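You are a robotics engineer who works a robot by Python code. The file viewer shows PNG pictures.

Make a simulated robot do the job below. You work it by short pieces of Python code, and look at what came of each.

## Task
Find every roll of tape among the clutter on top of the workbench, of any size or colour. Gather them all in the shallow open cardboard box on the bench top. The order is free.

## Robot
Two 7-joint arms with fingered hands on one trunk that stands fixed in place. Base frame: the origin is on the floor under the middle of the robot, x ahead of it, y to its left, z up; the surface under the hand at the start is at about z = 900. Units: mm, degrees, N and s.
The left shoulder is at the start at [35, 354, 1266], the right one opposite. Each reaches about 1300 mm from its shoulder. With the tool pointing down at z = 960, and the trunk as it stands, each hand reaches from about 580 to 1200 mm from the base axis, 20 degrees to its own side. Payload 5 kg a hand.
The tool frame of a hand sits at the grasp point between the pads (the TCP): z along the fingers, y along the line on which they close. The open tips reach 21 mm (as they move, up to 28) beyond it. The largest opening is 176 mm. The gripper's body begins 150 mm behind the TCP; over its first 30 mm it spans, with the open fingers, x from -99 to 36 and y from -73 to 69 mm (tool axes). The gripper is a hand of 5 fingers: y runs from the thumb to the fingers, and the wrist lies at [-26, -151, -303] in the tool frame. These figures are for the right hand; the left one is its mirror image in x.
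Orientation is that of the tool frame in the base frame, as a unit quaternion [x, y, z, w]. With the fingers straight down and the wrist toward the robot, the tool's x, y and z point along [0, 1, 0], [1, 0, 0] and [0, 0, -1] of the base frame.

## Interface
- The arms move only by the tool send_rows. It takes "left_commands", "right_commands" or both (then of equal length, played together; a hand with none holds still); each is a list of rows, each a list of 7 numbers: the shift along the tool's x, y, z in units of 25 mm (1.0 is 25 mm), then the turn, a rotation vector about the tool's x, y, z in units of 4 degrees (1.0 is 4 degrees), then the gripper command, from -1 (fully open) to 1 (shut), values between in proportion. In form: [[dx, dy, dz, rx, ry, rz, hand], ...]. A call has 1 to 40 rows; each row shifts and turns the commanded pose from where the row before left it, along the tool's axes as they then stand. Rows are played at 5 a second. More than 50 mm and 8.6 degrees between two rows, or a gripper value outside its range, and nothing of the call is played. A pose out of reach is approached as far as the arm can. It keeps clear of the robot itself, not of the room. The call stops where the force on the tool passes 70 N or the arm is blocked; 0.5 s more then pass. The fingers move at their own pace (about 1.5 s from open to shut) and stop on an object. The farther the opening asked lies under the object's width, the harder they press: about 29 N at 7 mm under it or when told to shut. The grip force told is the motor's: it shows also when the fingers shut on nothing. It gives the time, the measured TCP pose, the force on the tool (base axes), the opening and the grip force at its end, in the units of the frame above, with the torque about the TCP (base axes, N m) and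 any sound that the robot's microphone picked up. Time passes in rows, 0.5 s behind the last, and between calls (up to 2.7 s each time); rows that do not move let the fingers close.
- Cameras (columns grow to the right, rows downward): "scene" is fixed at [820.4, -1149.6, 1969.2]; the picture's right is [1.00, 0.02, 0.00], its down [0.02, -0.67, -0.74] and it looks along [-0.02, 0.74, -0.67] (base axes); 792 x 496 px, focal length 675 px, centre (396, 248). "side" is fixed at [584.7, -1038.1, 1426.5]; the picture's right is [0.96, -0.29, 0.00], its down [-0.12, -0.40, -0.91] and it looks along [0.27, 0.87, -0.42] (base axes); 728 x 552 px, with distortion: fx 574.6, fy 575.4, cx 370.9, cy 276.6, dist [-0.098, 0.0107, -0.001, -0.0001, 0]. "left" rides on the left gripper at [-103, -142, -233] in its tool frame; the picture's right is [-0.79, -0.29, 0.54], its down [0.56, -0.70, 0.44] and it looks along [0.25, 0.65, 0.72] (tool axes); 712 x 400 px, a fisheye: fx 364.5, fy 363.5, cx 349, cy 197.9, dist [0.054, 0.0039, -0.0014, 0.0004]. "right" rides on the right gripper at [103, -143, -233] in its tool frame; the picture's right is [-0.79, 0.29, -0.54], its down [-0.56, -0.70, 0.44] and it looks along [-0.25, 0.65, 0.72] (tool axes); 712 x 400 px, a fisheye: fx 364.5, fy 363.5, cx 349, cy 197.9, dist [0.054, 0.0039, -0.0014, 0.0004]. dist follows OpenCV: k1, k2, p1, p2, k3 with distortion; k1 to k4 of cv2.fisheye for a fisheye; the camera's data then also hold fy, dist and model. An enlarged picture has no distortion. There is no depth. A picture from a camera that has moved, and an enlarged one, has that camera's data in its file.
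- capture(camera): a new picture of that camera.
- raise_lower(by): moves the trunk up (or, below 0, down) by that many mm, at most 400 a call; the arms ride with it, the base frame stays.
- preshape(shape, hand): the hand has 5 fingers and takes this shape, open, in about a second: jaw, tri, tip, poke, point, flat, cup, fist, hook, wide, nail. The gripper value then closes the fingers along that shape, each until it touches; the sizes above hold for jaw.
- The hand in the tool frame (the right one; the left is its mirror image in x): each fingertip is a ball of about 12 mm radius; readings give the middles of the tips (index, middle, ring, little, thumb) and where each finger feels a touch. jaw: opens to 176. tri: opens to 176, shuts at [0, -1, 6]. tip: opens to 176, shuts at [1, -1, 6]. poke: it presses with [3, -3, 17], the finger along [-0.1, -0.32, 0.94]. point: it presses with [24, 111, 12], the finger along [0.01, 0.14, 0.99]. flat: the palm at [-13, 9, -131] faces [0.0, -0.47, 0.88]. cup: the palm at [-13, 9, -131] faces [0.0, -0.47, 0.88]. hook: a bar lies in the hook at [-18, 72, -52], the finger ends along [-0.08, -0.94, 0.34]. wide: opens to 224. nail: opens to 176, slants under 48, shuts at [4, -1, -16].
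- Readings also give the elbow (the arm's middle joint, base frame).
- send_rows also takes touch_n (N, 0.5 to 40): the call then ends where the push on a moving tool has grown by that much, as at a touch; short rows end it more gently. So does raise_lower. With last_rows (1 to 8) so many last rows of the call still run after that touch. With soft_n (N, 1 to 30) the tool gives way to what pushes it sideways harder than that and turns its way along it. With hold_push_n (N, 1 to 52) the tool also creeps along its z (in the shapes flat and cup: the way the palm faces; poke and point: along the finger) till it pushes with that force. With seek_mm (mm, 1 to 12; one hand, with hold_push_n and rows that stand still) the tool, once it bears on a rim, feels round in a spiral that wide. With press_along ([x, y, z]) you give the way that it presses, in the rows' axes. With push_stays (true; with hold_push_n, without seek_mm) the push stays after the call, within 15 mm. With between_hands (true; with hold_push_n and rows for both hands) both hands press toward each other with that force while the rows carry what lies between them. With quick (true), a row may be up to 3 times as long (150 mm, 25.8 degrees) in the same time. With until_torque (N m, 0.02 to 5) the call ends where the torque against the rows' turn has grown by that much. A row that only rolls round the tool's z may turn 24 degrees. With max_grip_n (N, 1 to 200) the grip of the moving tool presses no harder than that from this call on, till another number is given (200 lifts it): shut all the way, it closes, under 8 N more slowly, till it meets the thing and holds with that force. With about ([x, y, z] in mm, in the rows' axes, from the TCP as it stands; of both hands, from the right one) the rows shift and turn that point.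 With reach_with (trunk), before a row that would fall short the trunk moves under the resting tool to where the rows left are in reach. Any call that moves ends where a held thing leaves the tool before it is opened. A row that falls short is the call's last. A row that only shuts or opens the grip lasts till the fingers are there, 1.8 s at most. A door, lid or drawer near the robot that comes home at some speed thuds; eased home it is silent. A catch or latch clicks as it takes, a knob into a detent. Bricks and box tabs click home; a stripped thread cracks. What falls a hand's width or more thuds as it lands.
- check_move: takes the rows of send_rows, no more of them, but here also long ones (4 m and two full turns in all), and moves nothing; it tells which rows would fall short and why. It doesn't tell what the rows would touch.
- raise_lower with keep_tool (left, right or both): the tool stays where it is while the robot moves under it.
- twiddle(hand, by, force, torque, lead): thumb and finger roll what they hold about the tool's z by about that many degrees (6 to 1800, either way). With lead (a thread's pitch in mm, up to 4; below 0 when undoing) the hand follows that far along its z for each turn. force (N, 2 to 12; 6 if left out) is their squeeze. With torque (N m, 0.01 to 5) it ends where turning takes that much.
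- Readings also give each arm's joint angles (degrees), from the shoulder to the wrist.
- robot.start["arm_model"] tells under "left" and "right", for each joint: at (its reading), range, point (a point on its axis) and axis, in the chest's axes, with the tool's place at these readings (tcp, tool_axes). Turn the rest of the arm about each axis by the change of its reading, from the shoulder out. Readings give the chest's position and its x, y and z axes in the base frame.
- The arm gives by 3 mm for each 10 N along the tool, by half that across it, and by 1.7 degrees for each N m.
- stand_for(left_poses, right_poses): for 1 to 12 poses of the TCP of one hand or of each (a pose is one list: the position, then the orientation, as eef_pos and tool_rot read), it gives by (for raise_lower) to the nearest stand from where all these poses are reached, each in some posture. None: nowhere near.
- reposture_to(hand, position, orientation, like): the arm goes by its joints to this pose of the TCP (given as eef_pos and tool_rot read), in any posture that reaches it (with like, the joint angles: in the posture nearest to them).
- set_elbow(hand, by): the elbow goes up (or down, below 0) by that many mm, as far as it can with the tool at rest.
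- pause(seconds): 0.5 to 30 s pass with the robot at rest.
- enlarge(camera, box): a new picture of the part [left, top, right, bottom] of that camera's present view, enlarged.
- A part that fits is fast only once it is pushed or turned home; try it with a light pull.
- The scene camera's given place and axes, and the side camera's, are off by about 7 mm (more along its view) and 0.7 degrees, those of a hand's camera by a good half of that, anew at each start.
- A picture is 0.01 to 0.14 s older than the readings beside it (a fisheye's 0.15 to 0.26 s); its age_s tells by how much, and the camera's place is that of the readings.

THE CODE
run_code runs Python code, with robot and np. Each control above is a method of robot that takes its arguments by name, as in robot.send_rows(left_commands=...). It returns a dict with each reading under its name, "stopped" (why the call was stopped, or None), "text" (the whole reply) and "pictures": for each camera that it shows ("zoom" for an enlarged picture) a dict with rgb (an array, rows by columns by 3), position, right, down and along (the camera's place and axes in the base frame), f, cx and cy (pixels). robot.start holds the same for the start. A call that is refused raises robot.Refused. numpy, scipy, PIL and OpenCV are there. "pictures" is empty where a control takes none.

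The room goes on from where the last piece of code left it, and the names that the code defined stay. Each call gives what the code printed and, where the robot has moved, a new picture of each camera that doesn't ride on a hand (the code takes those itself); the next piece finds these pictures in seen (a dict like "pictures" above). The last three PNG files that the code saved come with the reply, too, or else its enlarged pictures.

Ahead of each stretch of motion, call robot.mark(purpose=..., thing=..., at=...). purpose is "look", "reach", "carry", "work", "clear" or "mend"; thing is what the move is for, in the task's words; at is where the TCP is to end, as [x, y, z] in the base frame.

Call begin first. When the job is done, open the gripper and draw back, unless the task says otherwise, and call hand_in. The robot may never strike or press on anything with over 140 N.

Request:
begin()

```text
The code runs in /workdir/runs/start0.
t: 0.0
left_eef_pos: [773.6, 209.7, 1269.4]
left_tool_rot: [0.707, 0.707, 0.0, -0.001]
left_ft_force: [-0.9, -0.5, -0.6]
left_moment: [0.02, 0.03, -0.02]
left_grip_width: 175.4
left_grasp_force: 0.0
left_shape: jaw
left_fingertips: [[-11.3, 100.0, 5.9], [18.8, 99.9, 6.6], [47.6, 101.2, 0.3], [74.6, 98.3, -31.7], [0.3, -101.4, 4.5]]
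left_joint angles: [89.5, 26.4, -44.6, 102.8, 55.2, -116.7, 52.8]
left_elbow: [492.8, 552.9, 1261.8]
right_eef_pos: [748.6, -535.6, 1252.7]
right_tool_rot: [0.708, 0.706, -0.001, -0.001]
right_ft_force: [-0.7, -0.4, 0.3]
right_moment: [0.05, -0.05, -0.05]
right_grip_width: 175.5
right_grasp_force: 0.0
right_shape: jaw
right_fingertips: [[11.6, 100.1, 6.6], [-19.4, 99.9, 7.1], [-47.8, 100.3, 0.9], [-74.6, 97.7, -31.9], [-0.4, -101.4, 3.1]]
right_joint angles: [75.9, 51.8, -24.9, 103.7, 62.2, -111.1, 28.0]
right_elbow: [350.4, -735.8, 1201.0]
trunk travel left (down, up): [-425.0, 376.0]
chest position: [33.1, 0.0, 1266.3]
chest axes: [[0.9974, 0.0003, -0.0724], [-0.0003, 1.0, 0.0], [0.0724, 0.0, 0.9974]]
at 0 s; pictures: scene, side
```

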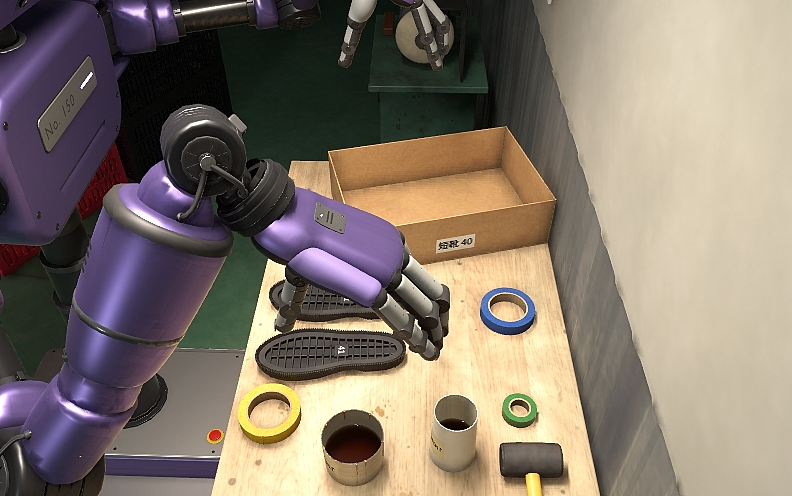

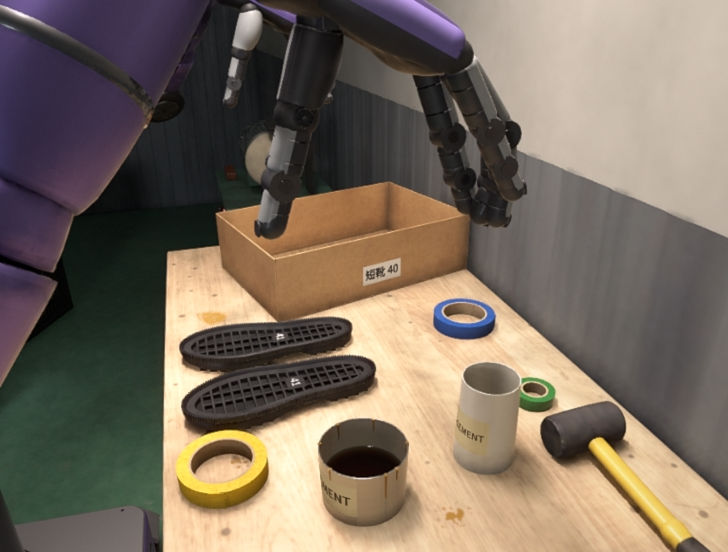

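```python
import pprint
from PIL import Image
print({k:v for k,v in robot.start.items() if k not in('pictures','text')})
pics={}
for c in ['left','right']:
    r=robot.capture(camera=c)
    p=r['pictures'][c]; pics[c]=p
    print({k:v for k,v in p.items() if k!='rgb'})
    Image.fromarray(p['rgb']).resize((1424,800),Image.LANCZOS).save(f'{c}.png')
for c in ['scene','side']:
    print({k:v for k,v in robot.start['pictures'][c].items() if k!='rgb'})
```

```text
{'stopped': None, 't': 0.0, 'left_eef_pos': [773.6, 209.7, 1269.4], 'left_tool_rot': [0.707, 0.707, 0.0, -0.001], 'left_ft_force': [-0.9, -0.5, -0.6], 'left_moment': [0.02, 0.03, -0.02], 'left_grip_width': 175.4, 'left_grasp_force': 0.0, 'left_shape': 'jaw', 'left_fingertips': [[-11.3, 100.0, 5.9], [18.8, 99.9, 6.6], [47.6, 101.2, 0.3], [74.6, 98.3, -31.7], [0.3, -101.4, 4.5]], 'left_joint angles': [89.5, 26.4, -44.6, 102.8, 55.2, -116.7, 52.8], 'left_elbow': [492.8, 552.9, 1261.8], 'right_eef_pos': [748.6, -535.6, 1252.7], 'right_tool_rot': [0.708, 0.706, -0.001, -0.001], 'right_ft_force': [-0.7, -0.4, 0.3], 'right_moment': [0.05, -0.05, -0.05], 'right_grip_width': 175.5, 'right_grasp_force': 0.0, 'right_shape': 'jaw', 'right_fingertips': [[11.6, 100.1, 6.6], [-19.4, 99.9, 7.1], [-47.8, 100.3, 0.9], [-74.6, 97.7, -31.9], [-0.4, -101.4, 3.1]], 'right_joint angles': [75.9, 51.8, -24.9, 103.7, 62.2, -111.1, 28.0], 'right_elbow': [350.4, -735.8, 1201.0], 'trunk travel left (down, up)': [-425.0, 376.0], 'chest position': [33.1, 0.0, 1266.3], 'chest axes': [[0.9974, 0.0003, -0.0724], [-0.0003, 1.0, 0.0], [0.0724, 0.0, 0.9974]], 'arm_model': {'left': {'at': [89.5, 26.38, -44.64, 102.76, 55.24, -116.69, 52.77], 'range': [[-66.0, 170.0], [-23.0, 147.0], [-147.0, 147.0], [2.0, 144.0], [-164.0, 164.0], [-115.0, 115.0], [-172.0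, 172.0]], 'point': [[1.6, 268.4, -0.5], [1.6, 354.2, -0.5], [135.8, 420.7, 0.3], [460.1, 552.8, 28.3], [509.9, 458.6, 136.7], [542.0, 235.5, 354.4], [578.8, 235.6, 313.5]], 'axis': [[0.0, -1.0, 0.0], [-0.0058, 0.0, 1.0], [-0.8959, -0.4443, -0.0052], [0.3202, -0.6375, -0.7008], [-0.1026, 0.7121, -0.6946], [-0.5911, -0.6052, -0.5332], [-0.6688, -0.0018, 0.7435]], 'slides': [False, False, False, False, False, False, False], 'tcp': [718.4, 209.8, 65.9], 'tool_axes': [[-0.0014, 1.0, 0.0012], [0.9962, 0.0013, 0.0867], [0.0867, 0.0013, -0.9962]]}, 'right': {'at': [75.86, 51.83, -24.89, 103.75, 62.16, -111.11, 27.96], 'range': [[-66.0, 170.0], [-23.0, 147.0], [-147.0, 147.0], [2.0, 144.0], [-164.0, 164.0], [-115.0, 115.0], [-172.0, 172.0]], 'point': [[1.6, -268.3, -0.5], [1.6, -354.1, -0.5], [91.7, -471.8, -21.7], [321.4, -737.0, -41.8], [402.4, -698.0, 80.7], [519.2, -560.2, 336.8], [555.9, -560.3, 295.8]], 'axis': [[0.0, -1.0, 0.0], [-0.2301, 0.0, -0.9732], [0.6015, -0.7861, -0.1422], [-0.5971, -0.5606, 0.5737], [0.3726, 0.4395, 0.8173], [0.3493, -0.8824, 0.3153], [0.6679, -0.0016, -0.7443]], 'slides': [False, False, False, False, False, False, False], 'tcp': [695.2, -534.6, 48.0], 'tool_axes': [[-0.0004, 1.0, -0.0025], [0.9963, 0.0006, 0.0855], [0.0855, -0.0024, -0.9963]]}}}
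{'position': array([ 633.2,  106. , 1502.7]), 'right': array([-0.2865, -0.7902, -0.5417]), 'down': array([-0.7031,  0.5575, -0.4414]), 'along': array([ 0.6508,  0.2544, -0.7153]), 'f': 364.5, 'cx': 349.0, 'cy': 197.9, 'fy': 363.5, 'dist': array([ 0.054 ,  0.0039, -0.0014,  0.0004]), 'model': 'fisheye', 'age_s': 0.233}
{'position': array([ 606.9, -430. , 1486.3]), 'right': array([ 0.2896, -0.7886,  0.5423]), 'down': array([-0.7026, -0.5599, -0.4391]), 'along': array([ 0.6499, -0.2538, -0.7163]), 'f': 364.5, 'cx': 349.0, 'cy': 197.9, 'fy': 363.5, 'dist': array([ 0.054 ,  0.0039, -0.0014,  0.0004]), 'model': 'fisheye', 'age_s': 0.213}
{'position': array([  820.4, -1149.6,  1969.2]), 'right': array([0.9997, 0.023 , 0.    ]), 'down': array([ 0.0154, -0.6707, -0.7416]), 'along': array([-0.0171,  0.7414, -0.6709]), 'f': 674.8, 'cx': 396.0, 'cy': 248.0, 'age_s': 0.048}
{'position': array([  584.7, -1038.1,  1426.5]), 'right': array([ 0.9559, -0.2936,  0.    ]), 'down': array([-0.124 , -0.4037, -0.9064]), 'along': array([ 0.2661,  0.8665, -0.4224]), 'f': 574.6, 'cx': 370.9, 'cy': 276.6, 'fy': 575.4, 'dist': array([-0.098 ,  0.0107, -0.001 , -0.0001,  0.    ]), 'model': 'radial', 'age_s': 0.051}
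at 0 s; pictures: left.png, right.png
```

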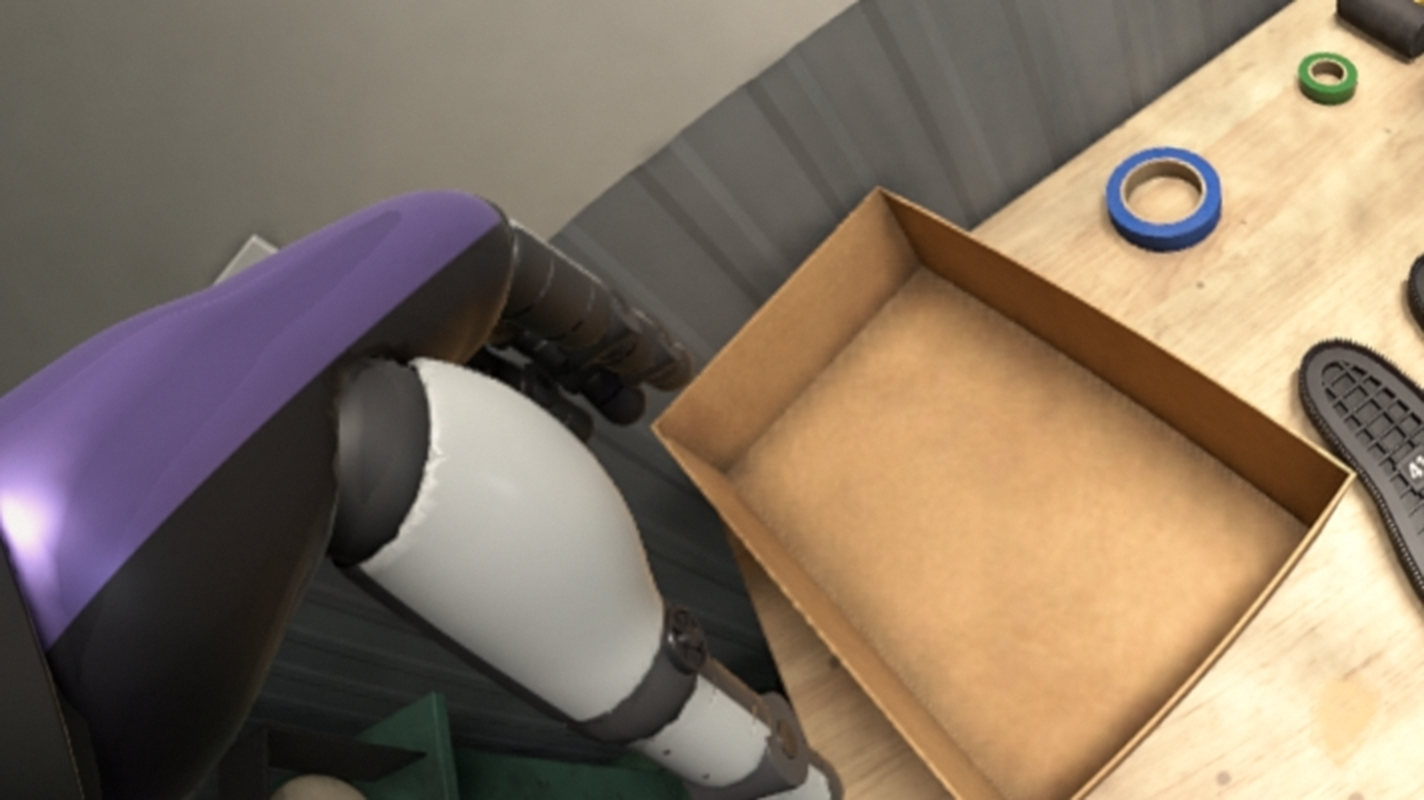

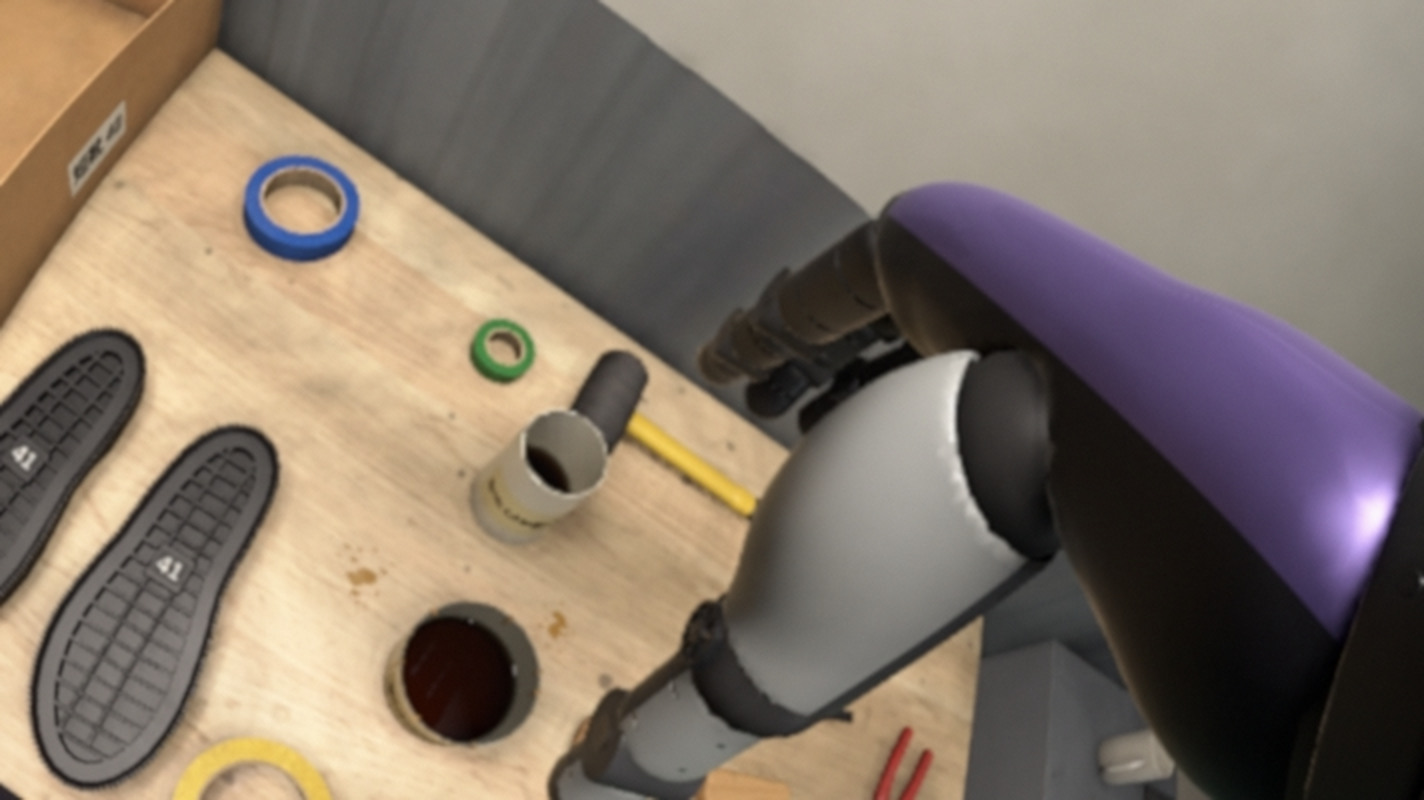

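```python
import cv2
from scipy.spatial.transform import Rotation as Rot
def Rm(p): 
    M=np.array([p['right'],p['down'],p['along']],float)
    U,_,Vt=np.linalg.svd(M); return U@Vt
def proj(p,P):
    P=np.atleast_2d(np.asarray(P,float))
    c=(P-np.array(p['position']))@Rm(p).T
    fx=p['f'];fy=p.get('fy',fx);m=p.get('model')
    if m=='fisheye':
        r=np.hypot(c[:,0],c[:,1]);th=np.arctan2(r,c[:,2]);k=p['dist']
        td=th*(1+k[0]*th**2+k[1]*th**4+k[2]*th**6+k[3]*th**8)
        x=c[:,0]/np.maximum(r,1e-9)*td;y=c[:,1]/np.maximum(r,1e-9)*td
        x[th>1.6]=1e3
    else:
        x=c[:,0]/c[:,2];y=c[:,1]/c[:,2]
        bad=c[:,2]<=0
        if m=='radial':
            k=p['dist'];r2=x*x+y*y;s=1+k[0]*r2+k[1]*r2**2+k[4]*r2**3
            x,y=x*s+2*k[2]*x*y+k[3]*(r2+2*x*x), y*s+k[2]*(r2+2*y*y)+2*k[3]*x*y
        x[bad]=1e3
    return np.stack([fx*x+p['cx'],fy*y+p['cy']],1)
def ray(p,uv):
    uv=np.atleast_2d(np.asarray(uv,float))
    fx=p['f'];fy=p.get('fy',fx);m=p.get('model')
    K=np.array([[fx,0,p['cx']],[0,fy,p['cy']],[0,0,1]])
    if m=='fisheye':
        x=(uv[:,0]-p['cx'])/fx;y=(uv[:,1]-p['cy'])/fy;td=np.hypot(x,y);th=td.copy();k=p['dist']
        for _ in range(30): th=td/(1+k[0]*th**2+k[1]*th**4+k[2]*th**6+k[3]*th**8)
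        s=np.sin(th)/np.maximum(td,1e-9)
        d=np.stack([x*s,y*s,np.cos(th)],1)
    else:
        n=cv2.undistortPoints(uv.reshape(-1,1,2),K,np.array(p['dist']) if m=='radial' else None).reshape(-1,2)
        d=np.c_[n,np.ones(len(n))]
    d=d@Rm(p);return d/np.linalg.norm(d,axis=1,keepdims=True)
def hit(p,uv,z):
    d=ray(p,uv);o=np.array(p['position'])
    return o+d*((z-o[2])/d[:,2])[:,None]
def tri(obs):
    A=np.zeros((3,3));b=np.zeros(3)
    for p,uv in obs:
        d=ray(p,uv)[0];M=np.eye(3)-np.outer(d,d);A+=M;b+=M@np.array(p['position'])
    X=np.linalg.solve(A,b)
    return X,[np.round(proj(p,X)[0]-np.array(uv),1) for p,uv in obs]
def ortho(p,z=900,xr=(400,1250),yr=(-1100,500),s=1.0,grid=True):
    # up = +x, left = +y
    xs=np.arange(xr[1],xr[0],-s);ys=np.arange(yr[1],yr[0],-s)
    Y,X=np.meshgrid(ys,xs)
    uv=proj(p,np.c_[X.ravel(),Y.ravel(),np.full(X.size,z)]).astype(np.float32)
    im=cv2.remap(np.ascontiguousarray(p['rgb']),uv[:,0].reshape(X.shape),uv[:,1].reshape(X.shape),cv2.INTER_CUBIC)
    if grid:
        for x in range(int(np.ceil(xr[0]/100))*100,xr[1],100):
            v=int((xr[1]-x)/s);cv2.line(im,(0,v),(im.shape[1],v),(0,255,255),1);cv2.putText(im,str(x),(2,v-2),0,0.45,(255,0,0),1)
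        for y in range(int(np.ceil(yr[0]/100))*100,yr[1],100):
            u=int((yr[1]-y)/s);cv2.line(im,(u,0),(u,im.shape[0]),(0,255,255),1);cv2.putText(im,str(y),(u+2,12),0,0.45,(255,0,0),1)
    return im
pics['scene']=robot.start['pictures']['scene'];pics['side']=robot.start['pictures']['side']
Image.fromarray(ortho(pics['scene'])).save('o_scene.png')
Image.fromarray(ortho(pics['side'])).save('o_side.png')
Image.fromarray(ortho(pics['right'])).save('o_right.png')
```

```text
at 0 s; pictures: o_scene.png, o_side.png, o_right.png
```

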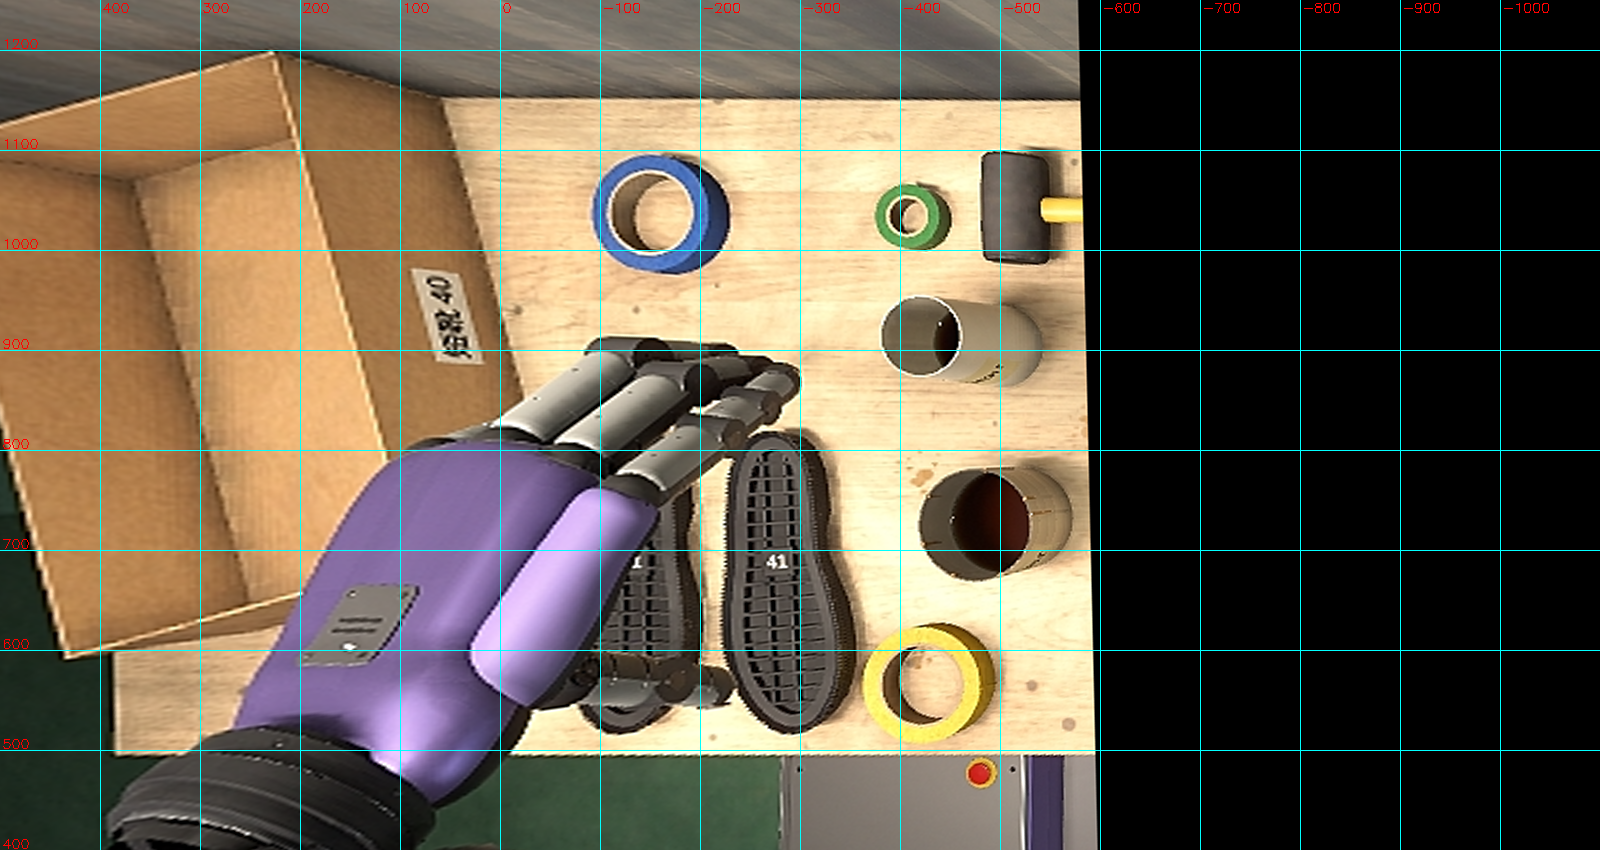

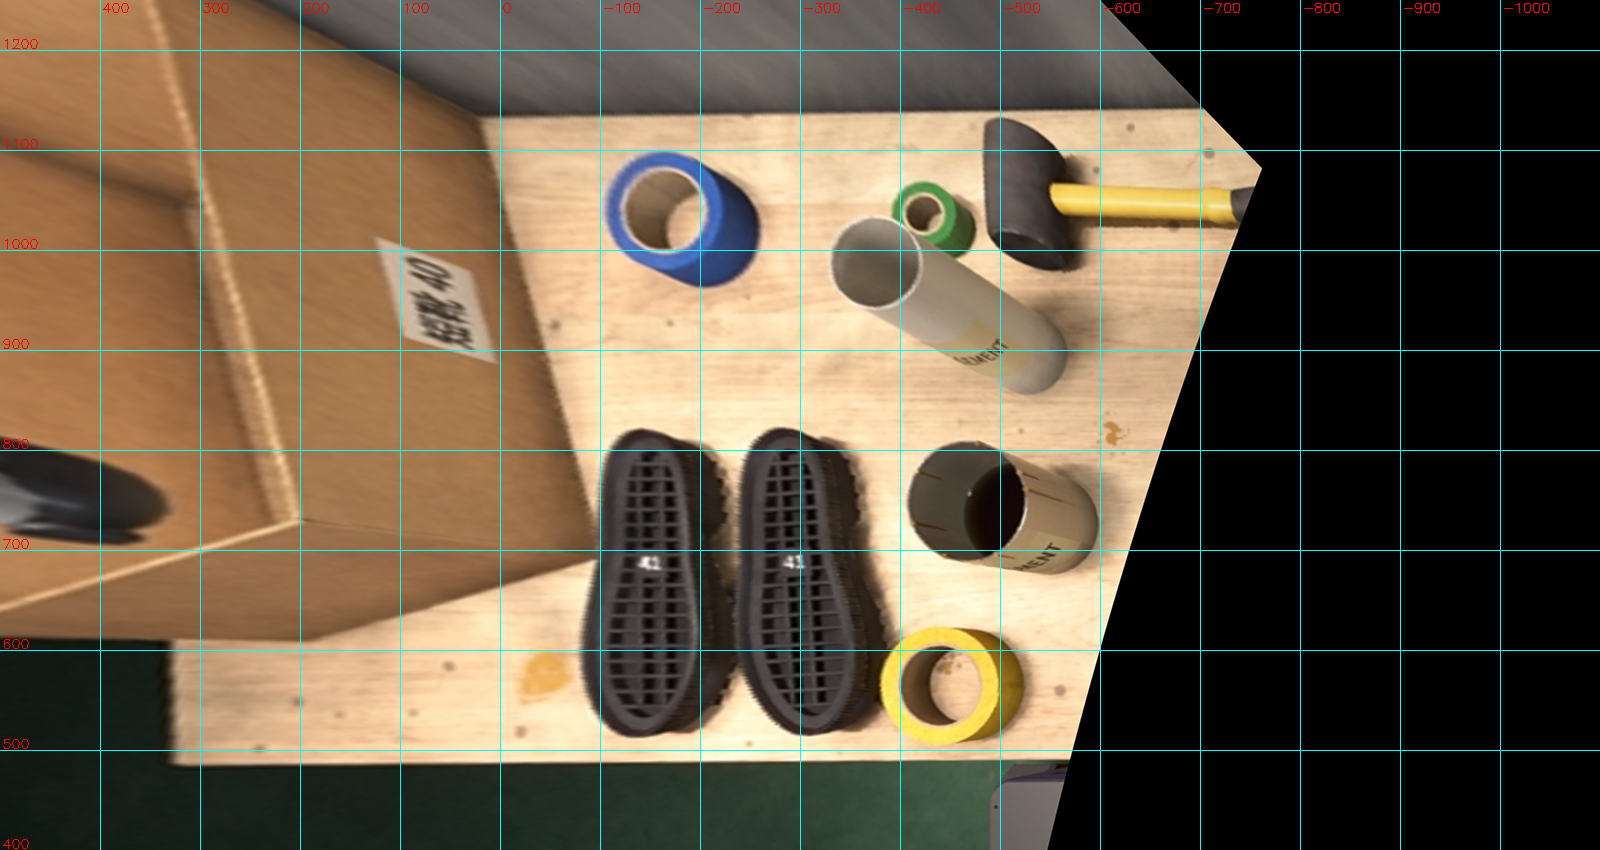

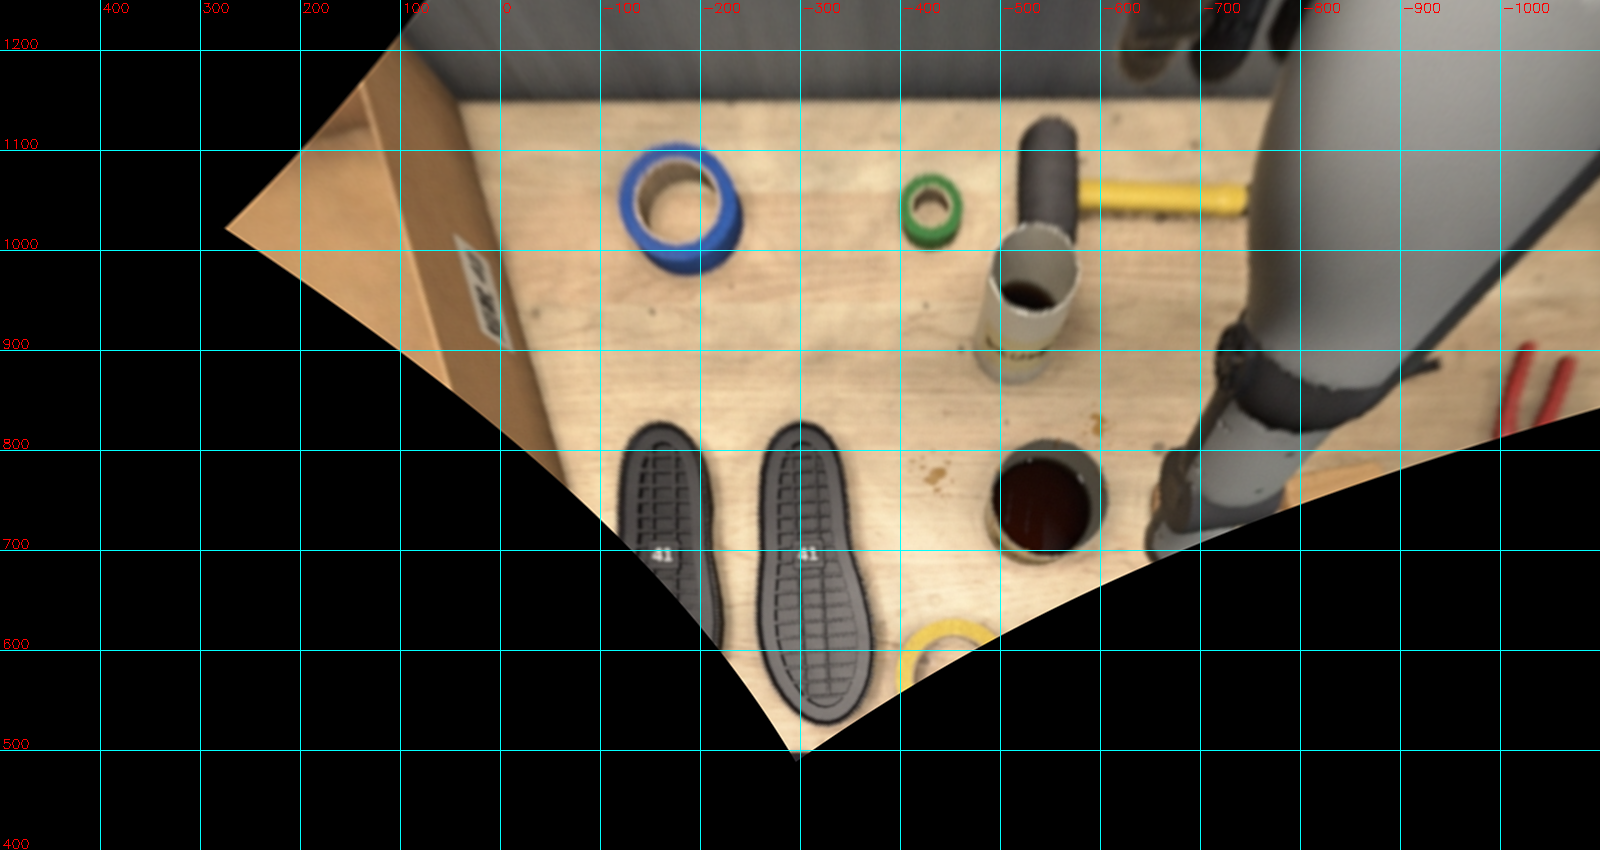

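```python
Image.fromarray(ortho(pics['left'],yr=(-800,800))).save('o_left.png')
Image.fromarray(ortho(pics['right'],yr=(-1700,-100))).save('o_right.png')
z=robot.enlarge(camera='right',box=[300,260,600,400])
Image.fromarray(z['pictures']['zoom']['rgb']).save('z.png')
print(z['text'], z['pictures']['zoom']['rgb'].shape)
```

```text
1.89 times; it has an f, cx and cy of its own (712, 712, 3)
at 0 s; pictures: o_left.png, o_right.png, z.png
```

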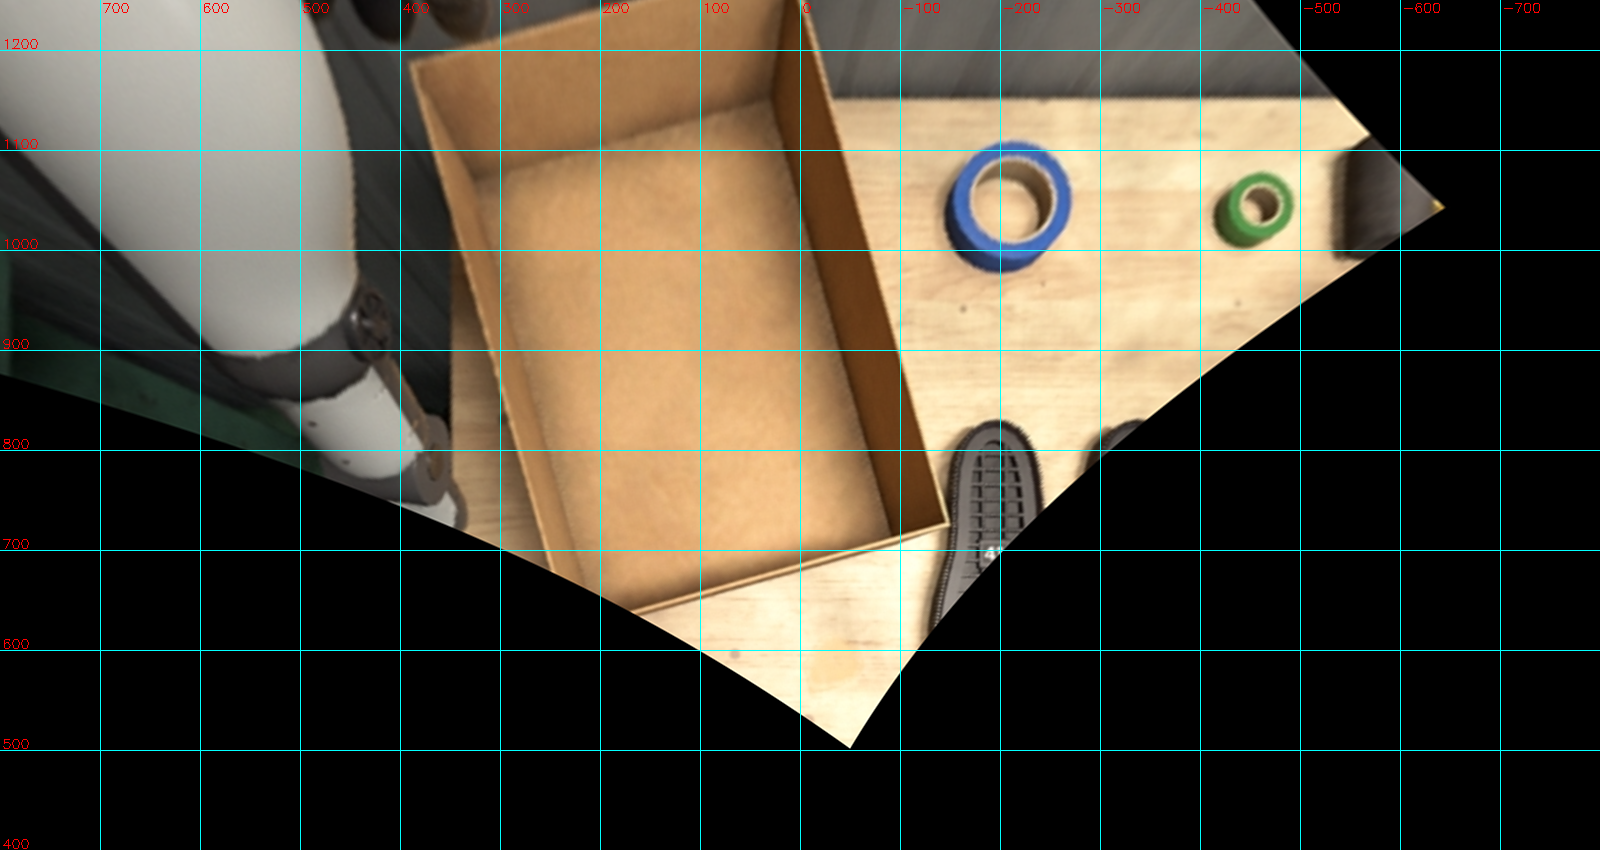

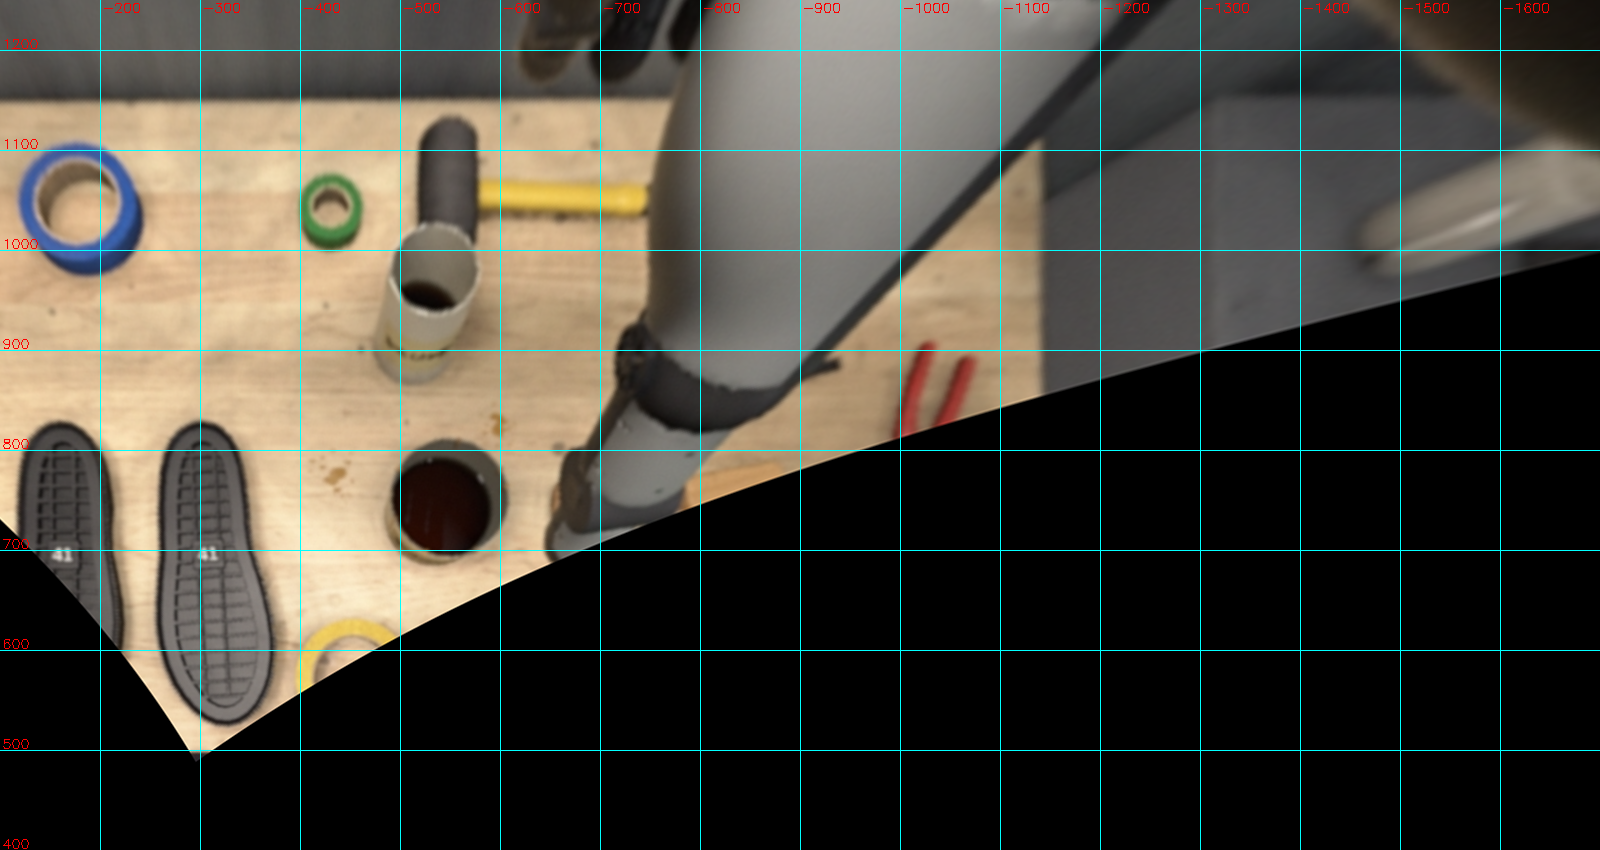

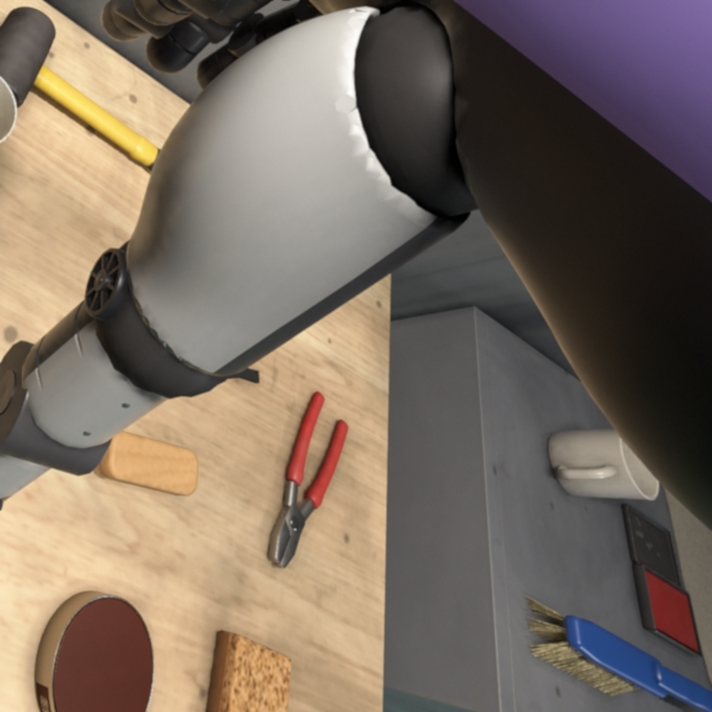

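```python
zs={}
zs['r1']=z['pictures']['zoom']
print({k:v for k,v in zs['r1'].items() if k!='rgb'})
Image.fromarray(ortho(zs['r1'],yr=(-1300,-400),xr=(400,1250))).save('o_z.png')
z=robot.enlarge(camera='right',box=[60,50,360,350]);zs['r2']=z['pictures']['zoom']
Image.fromarray(zs['r2']['rgb']).save('z2.png')
z=robot.enlarge(camera='right',box=[40,300,340,400]);zs['r3']=z['pictures']['zoom']
Image.fromarray(zs['r3']['rgb']).save('z3.png')
```

```text
{'position': array([ 606.9, -430. , 1486.3]), 'right': array([ 0.2896, -0.7886,  0.5423]), 'down': array([-0.7026, -0.5599, -0.4391]), 'along': array([ 0.6499, -0.2538, -0.7163]), 'f': 688.4, 'cx': 101.7, 'cy': 50.0, 'age_s': 0.213}
at 0 s; pictures: o_z.png, z2.png, z3.png
```

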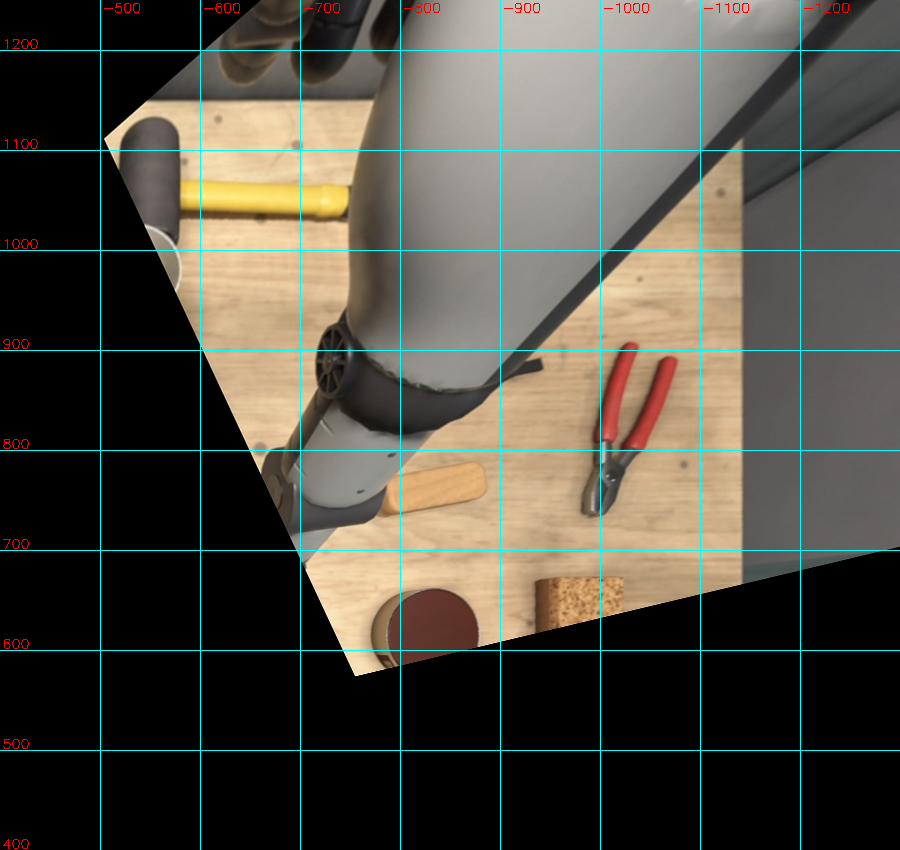

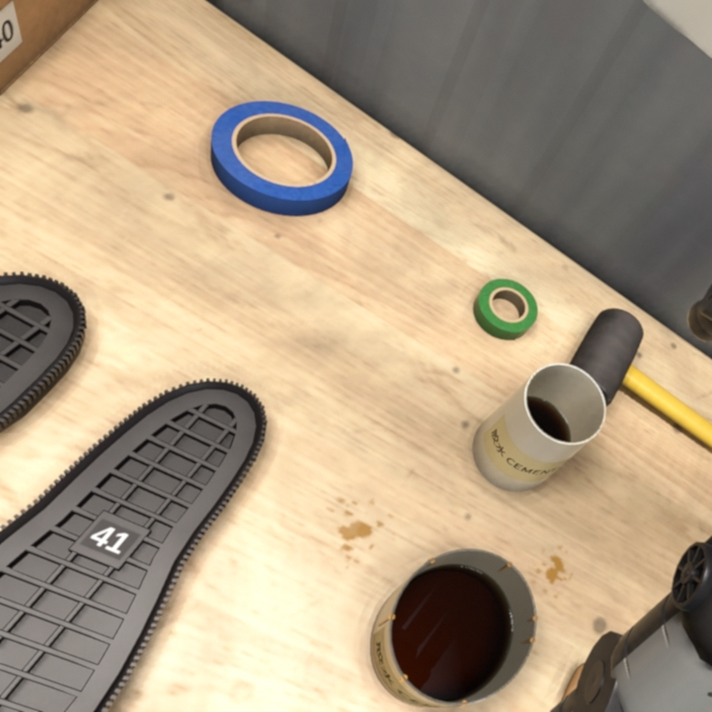

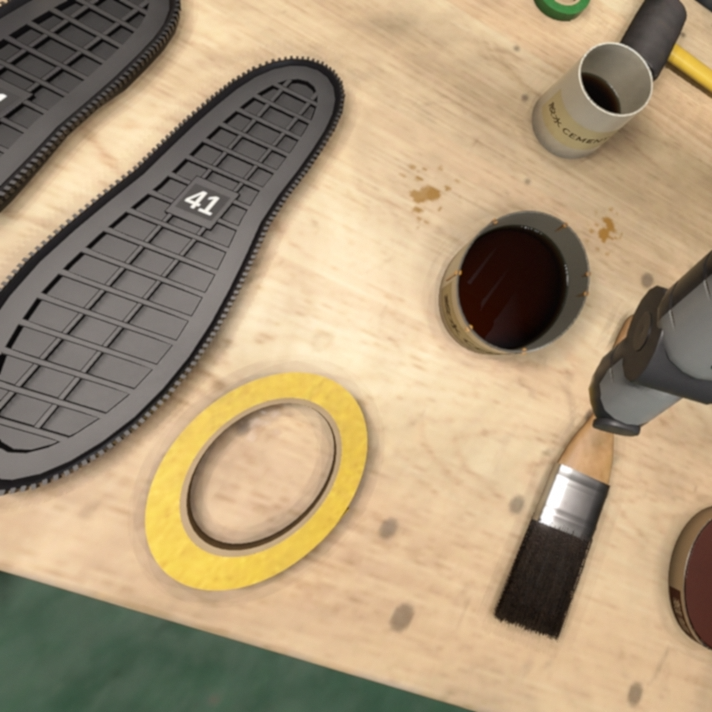

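```python
def zoom(c,box,name=None):
    p=robot.enlarge(camera=c,box=box)['pictures']['zoom']
    if name: zs[name]=p
    return p
zoom('scene',[200,280,416,496],'s1');zoom('scene',[400,260,630,490],'s2')
zoom('side',[150,290,410,550],'d1');zoom('side',[380,270,660,550],'d2')
zoom('left',[500,0,712,212],'l1');zoom('left',[500,188,712,400],'l2')
def comb(names,**k):
    out=None
    for n in names:
        im=ortho(zs[n],grid=False,**k)
        if out is None: out=im
        else:
            m=cv2.erode((out.sum(2)>0).astype(np.uint8),np.ones((5,5)))==0
            out[m]=im[m]
    return out
def addgrid(im,xr,yr,s,step=100):
    im=im.copy()
    for x in range(int(np.ceil(xr[0]/step))*step,xr[1],step):
        v=int((xr[1]-x)/s);cv2.line(im,(0,v),(im.shape[1],v),(0,255,255),1);cv2.putText(im,str(x),(2,v-2),0,0.45,(255,0,0),1)
    for y in range(int(np.ceil(yr[0]/step))*step,yr[1],step):
        u=int((yr[1]-y)/s);cv2.line(im,(u,0),(u,im.shape[0]),(0,255,255),1);cv2.putText(im,str(y),(u+2,12),0,0.45,(255,0,0),1)
    return im
k=dict(xr=(450,1200),yr=(-800,200),s=1.0)
for nm,l in [('a',['s1','s2']),('b',['d1','d2']),('c',['r3','r2','r1'])]:
    Image.fromarray(addgrid(comb(l,**k),**k)).save(nm+'.png')
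```

```text
at 0 s; pictures: a.png, b.png, c.png
```

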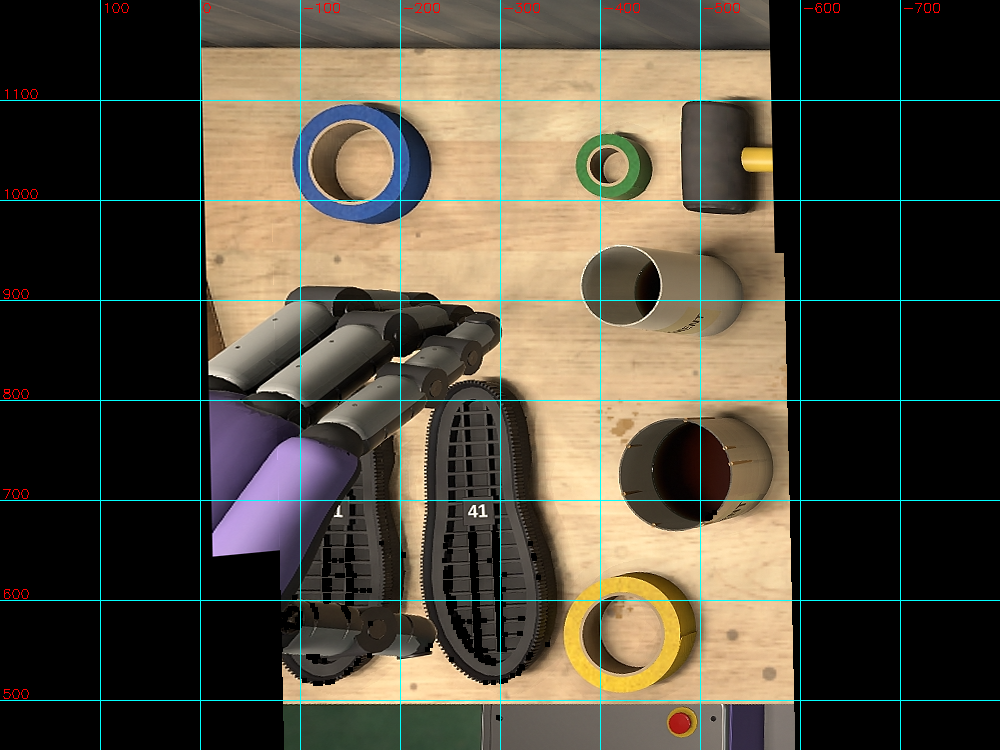

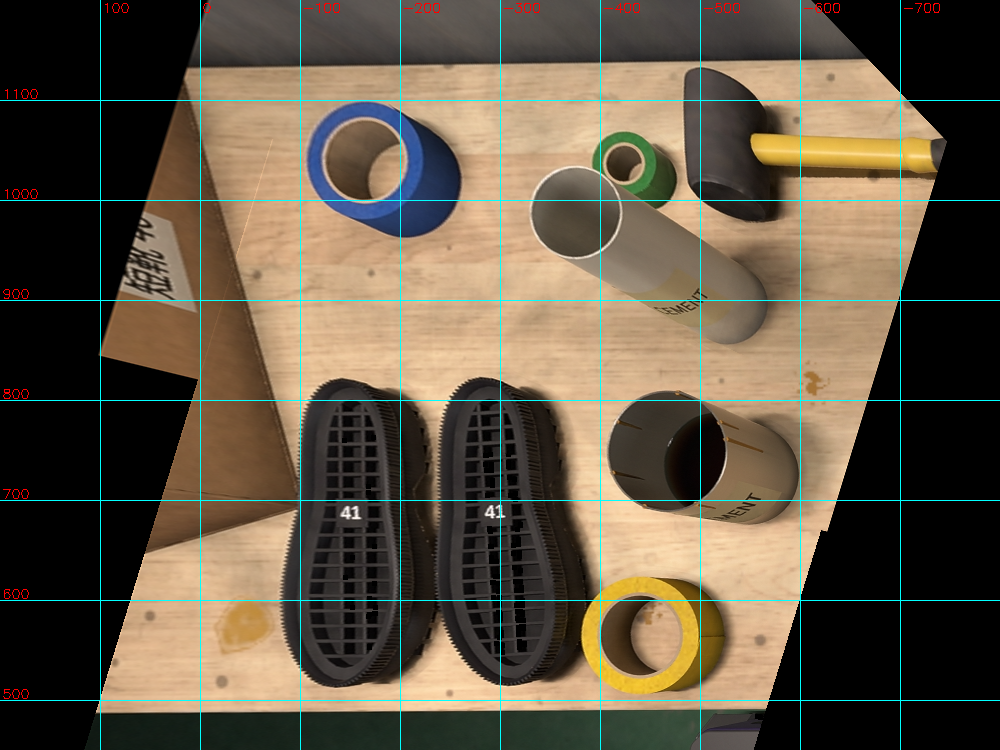

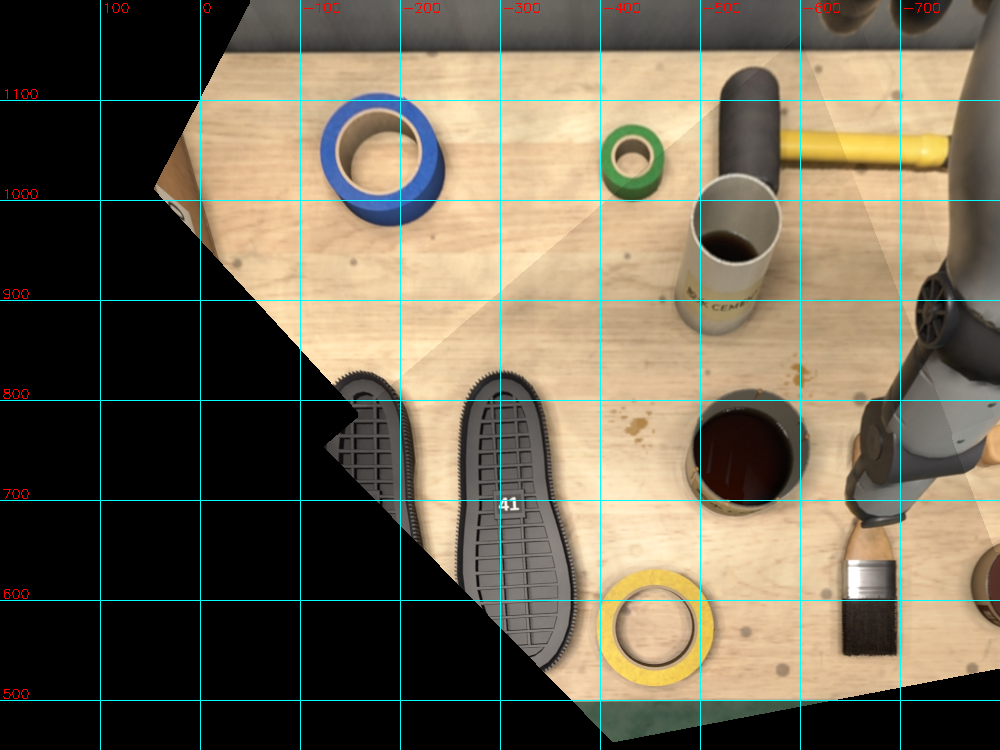

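```python
from scipy.optimize import least_squares
def o(u,v): return (1200-v,200-u)
F={'A':dict(scene=o(219,260),side=o(256,274),right=o(237,263)),
'B':dict(scene=o(337,259),side=o(371,273),right=o(353,262),left=(941,-163)),
'C':dict(scene=o(417,235),side=o(449,247),right=o(432,237),left=(966,-243)),
'D':dict(scene=o(732,635),side=o(760,640),right=o(746,632)),
'E':dict(scene=o(769,674),right=o(783,670)),
'F':dict(right=o(627,256),left=(947,-438)),
'G':dict(scene=o(624,427),right=o(637,426)),
'H':dict(side=o(811,383),right=o(799,374)),
'I':dict(side=o(830,77),right=o(818,69)),
'J':dict(scene=o(414,687),side=o(449,693)),
'K':dict(side=o(149,616),left=(596,65)),
'M':dict(side=o(721,380),right=o(708,372)),
'blue':dict(scene=o(351,162),side=o(365,160),right=o(379,151),left=(1050,-213)),
'green':dict(scene=o(607,165),side=o(624,162),right=o(632,155),left=(1045,-461)),
'yellow':dict(scene=o(622,634),side=o(640,635),right=o(655,627)),
'tall':dict(scene=o(621,285),side=o(576,212),right=o(736,219)),
'wide':dict(scene=o(672,474),side=o(667,451),right=o(751,448)),
'n41':dict(scene=o(477,511),side=o(494,512),right=o(509,504)),
}
OBS={n:{c:proj(pics[c],[xy[0],xy[1],900])[0] for c,xy in d.items()} for n,d in F.items()}
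cams=['scene','side','right','left']
def adj(p,d):
    # d: offset in camera axes (mm), rotation in camera axes (deg)
    q=dict(p);R=Rm(p)
    q['position']=np.array(p['position'])+d[:3]@R
    R2=Rot.from_rotvec(np.radians(d[3:6])).as_matrix()@R
    q['right'],q['down'],q['along']=R2
    return q
names=list(OBS)
def unpack(x):
    D={c:x[6*i:6*i+6] for i,c in enumerate(cams)};zb=x[24];P=x[25:].reshape(-1,3);return D,zb,P
def res(x):
    D,zb,P=unpack(x);r=[]
    cc={c:adj(pics[c],D[c]) for c in cams}
    for c in cams:
        s=1 if c in('scene','side') else 0.55
        r+=list(D[c][:3]/(np.array([4,4,7])*s))+list(D[c][3:]/(0.4*s))
    for n,X in zip(names,P):
        for c,uv in OBS[n].items(): r+=list((proj(cc[c],X)[0]-uv)/0.5)
        if len(n)==1: r.append((X[2]-zb)/0.1)
    r.append((zb-900)/8)
    return np.array(r)
x0=np.r_[np.zeros(24),900,np.array([[*list(F[n].values())[0],905] for n in names]).ravel()]
sol=least_squares(res,x0);D,zb,P=unpack(sol.x)
cov=np.linalg.inv(sol.jac.T@sol.jac);sd=np.sqrt(np.diag(cov))
print(sol.cost,zb,sd[24]);print({c:np.round(D[c],2) for c in cams})
for n,X,s in zip(names,P,sd[25:].reshape(-1,3)): print(n,np.round(X,1),np.round(s,1))
```

```text
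11.79522666172862 902.4984905962791 3.212529959995335
{'scene': array([-0.22,  4.14,  0.52,  0.4 ,  0.09,  0.2 ]), 'side': array([ 1.85, -3.16,  9.94, -0.3 , -0.21, -0.2 ]), 'right': array([ 1.65,  0.55, -0.15,  0.18, -0.13, -0.05]), 'left': array([-0.59,  1.55, -0.02,  0.15,  0.06, -0.06])}
A [936.3 -42.7 902.5] [2.9 2.8 3.2]
B [ 937.2 -158.2  902.5] [2.8 2.3 3.2]
C [ 961.9 -237.2  902.5] [2.8 2.2 3.2]
D [ 567.1 -548.6  902.5] [2.2 2.2 3.2]
E [ 528.8 -585.3  902.5] [2.4 2.3 3.2]
F [ 942.7 -430.8  902.5] [2.8 2.3 3.2]
G [ 772.8 -440.7  902.5] [2.3 2.1 3.2]
H [ 823.5 -601.3  902.5] [2.4 2.4 3.2]
I [1128.1 -621.7  902.5] [3.4 2.7 3.2]
J [ 515.4 -235.9  902.5] [2.5 2.4 3.2]
K [594.2  67.8 902.5] [2.6 2.5 3.2]
M [ 826.7 -511.1  902.5] [2.4 2.2 3.2]
blue [1028.5 -194.7  927.3] [3.  2.3 3.3]
green [1028.6 -436.3  921.1] [2.9 2.3 3.3]
yellow [ 573.7 -456.5  926.9] [2.2 2.  3.3]
tall [ 902.8 -517.7 1022. ] [2.4 2.2 2.9]
wide [ 732.5 -537.7  977.6] [2.1 2.1 3. ]
n41 [ 691.7 -317.4  927.4] [2.2 2.1 3.4]
at 0 s; pictures: none, as the robot has not moved
```

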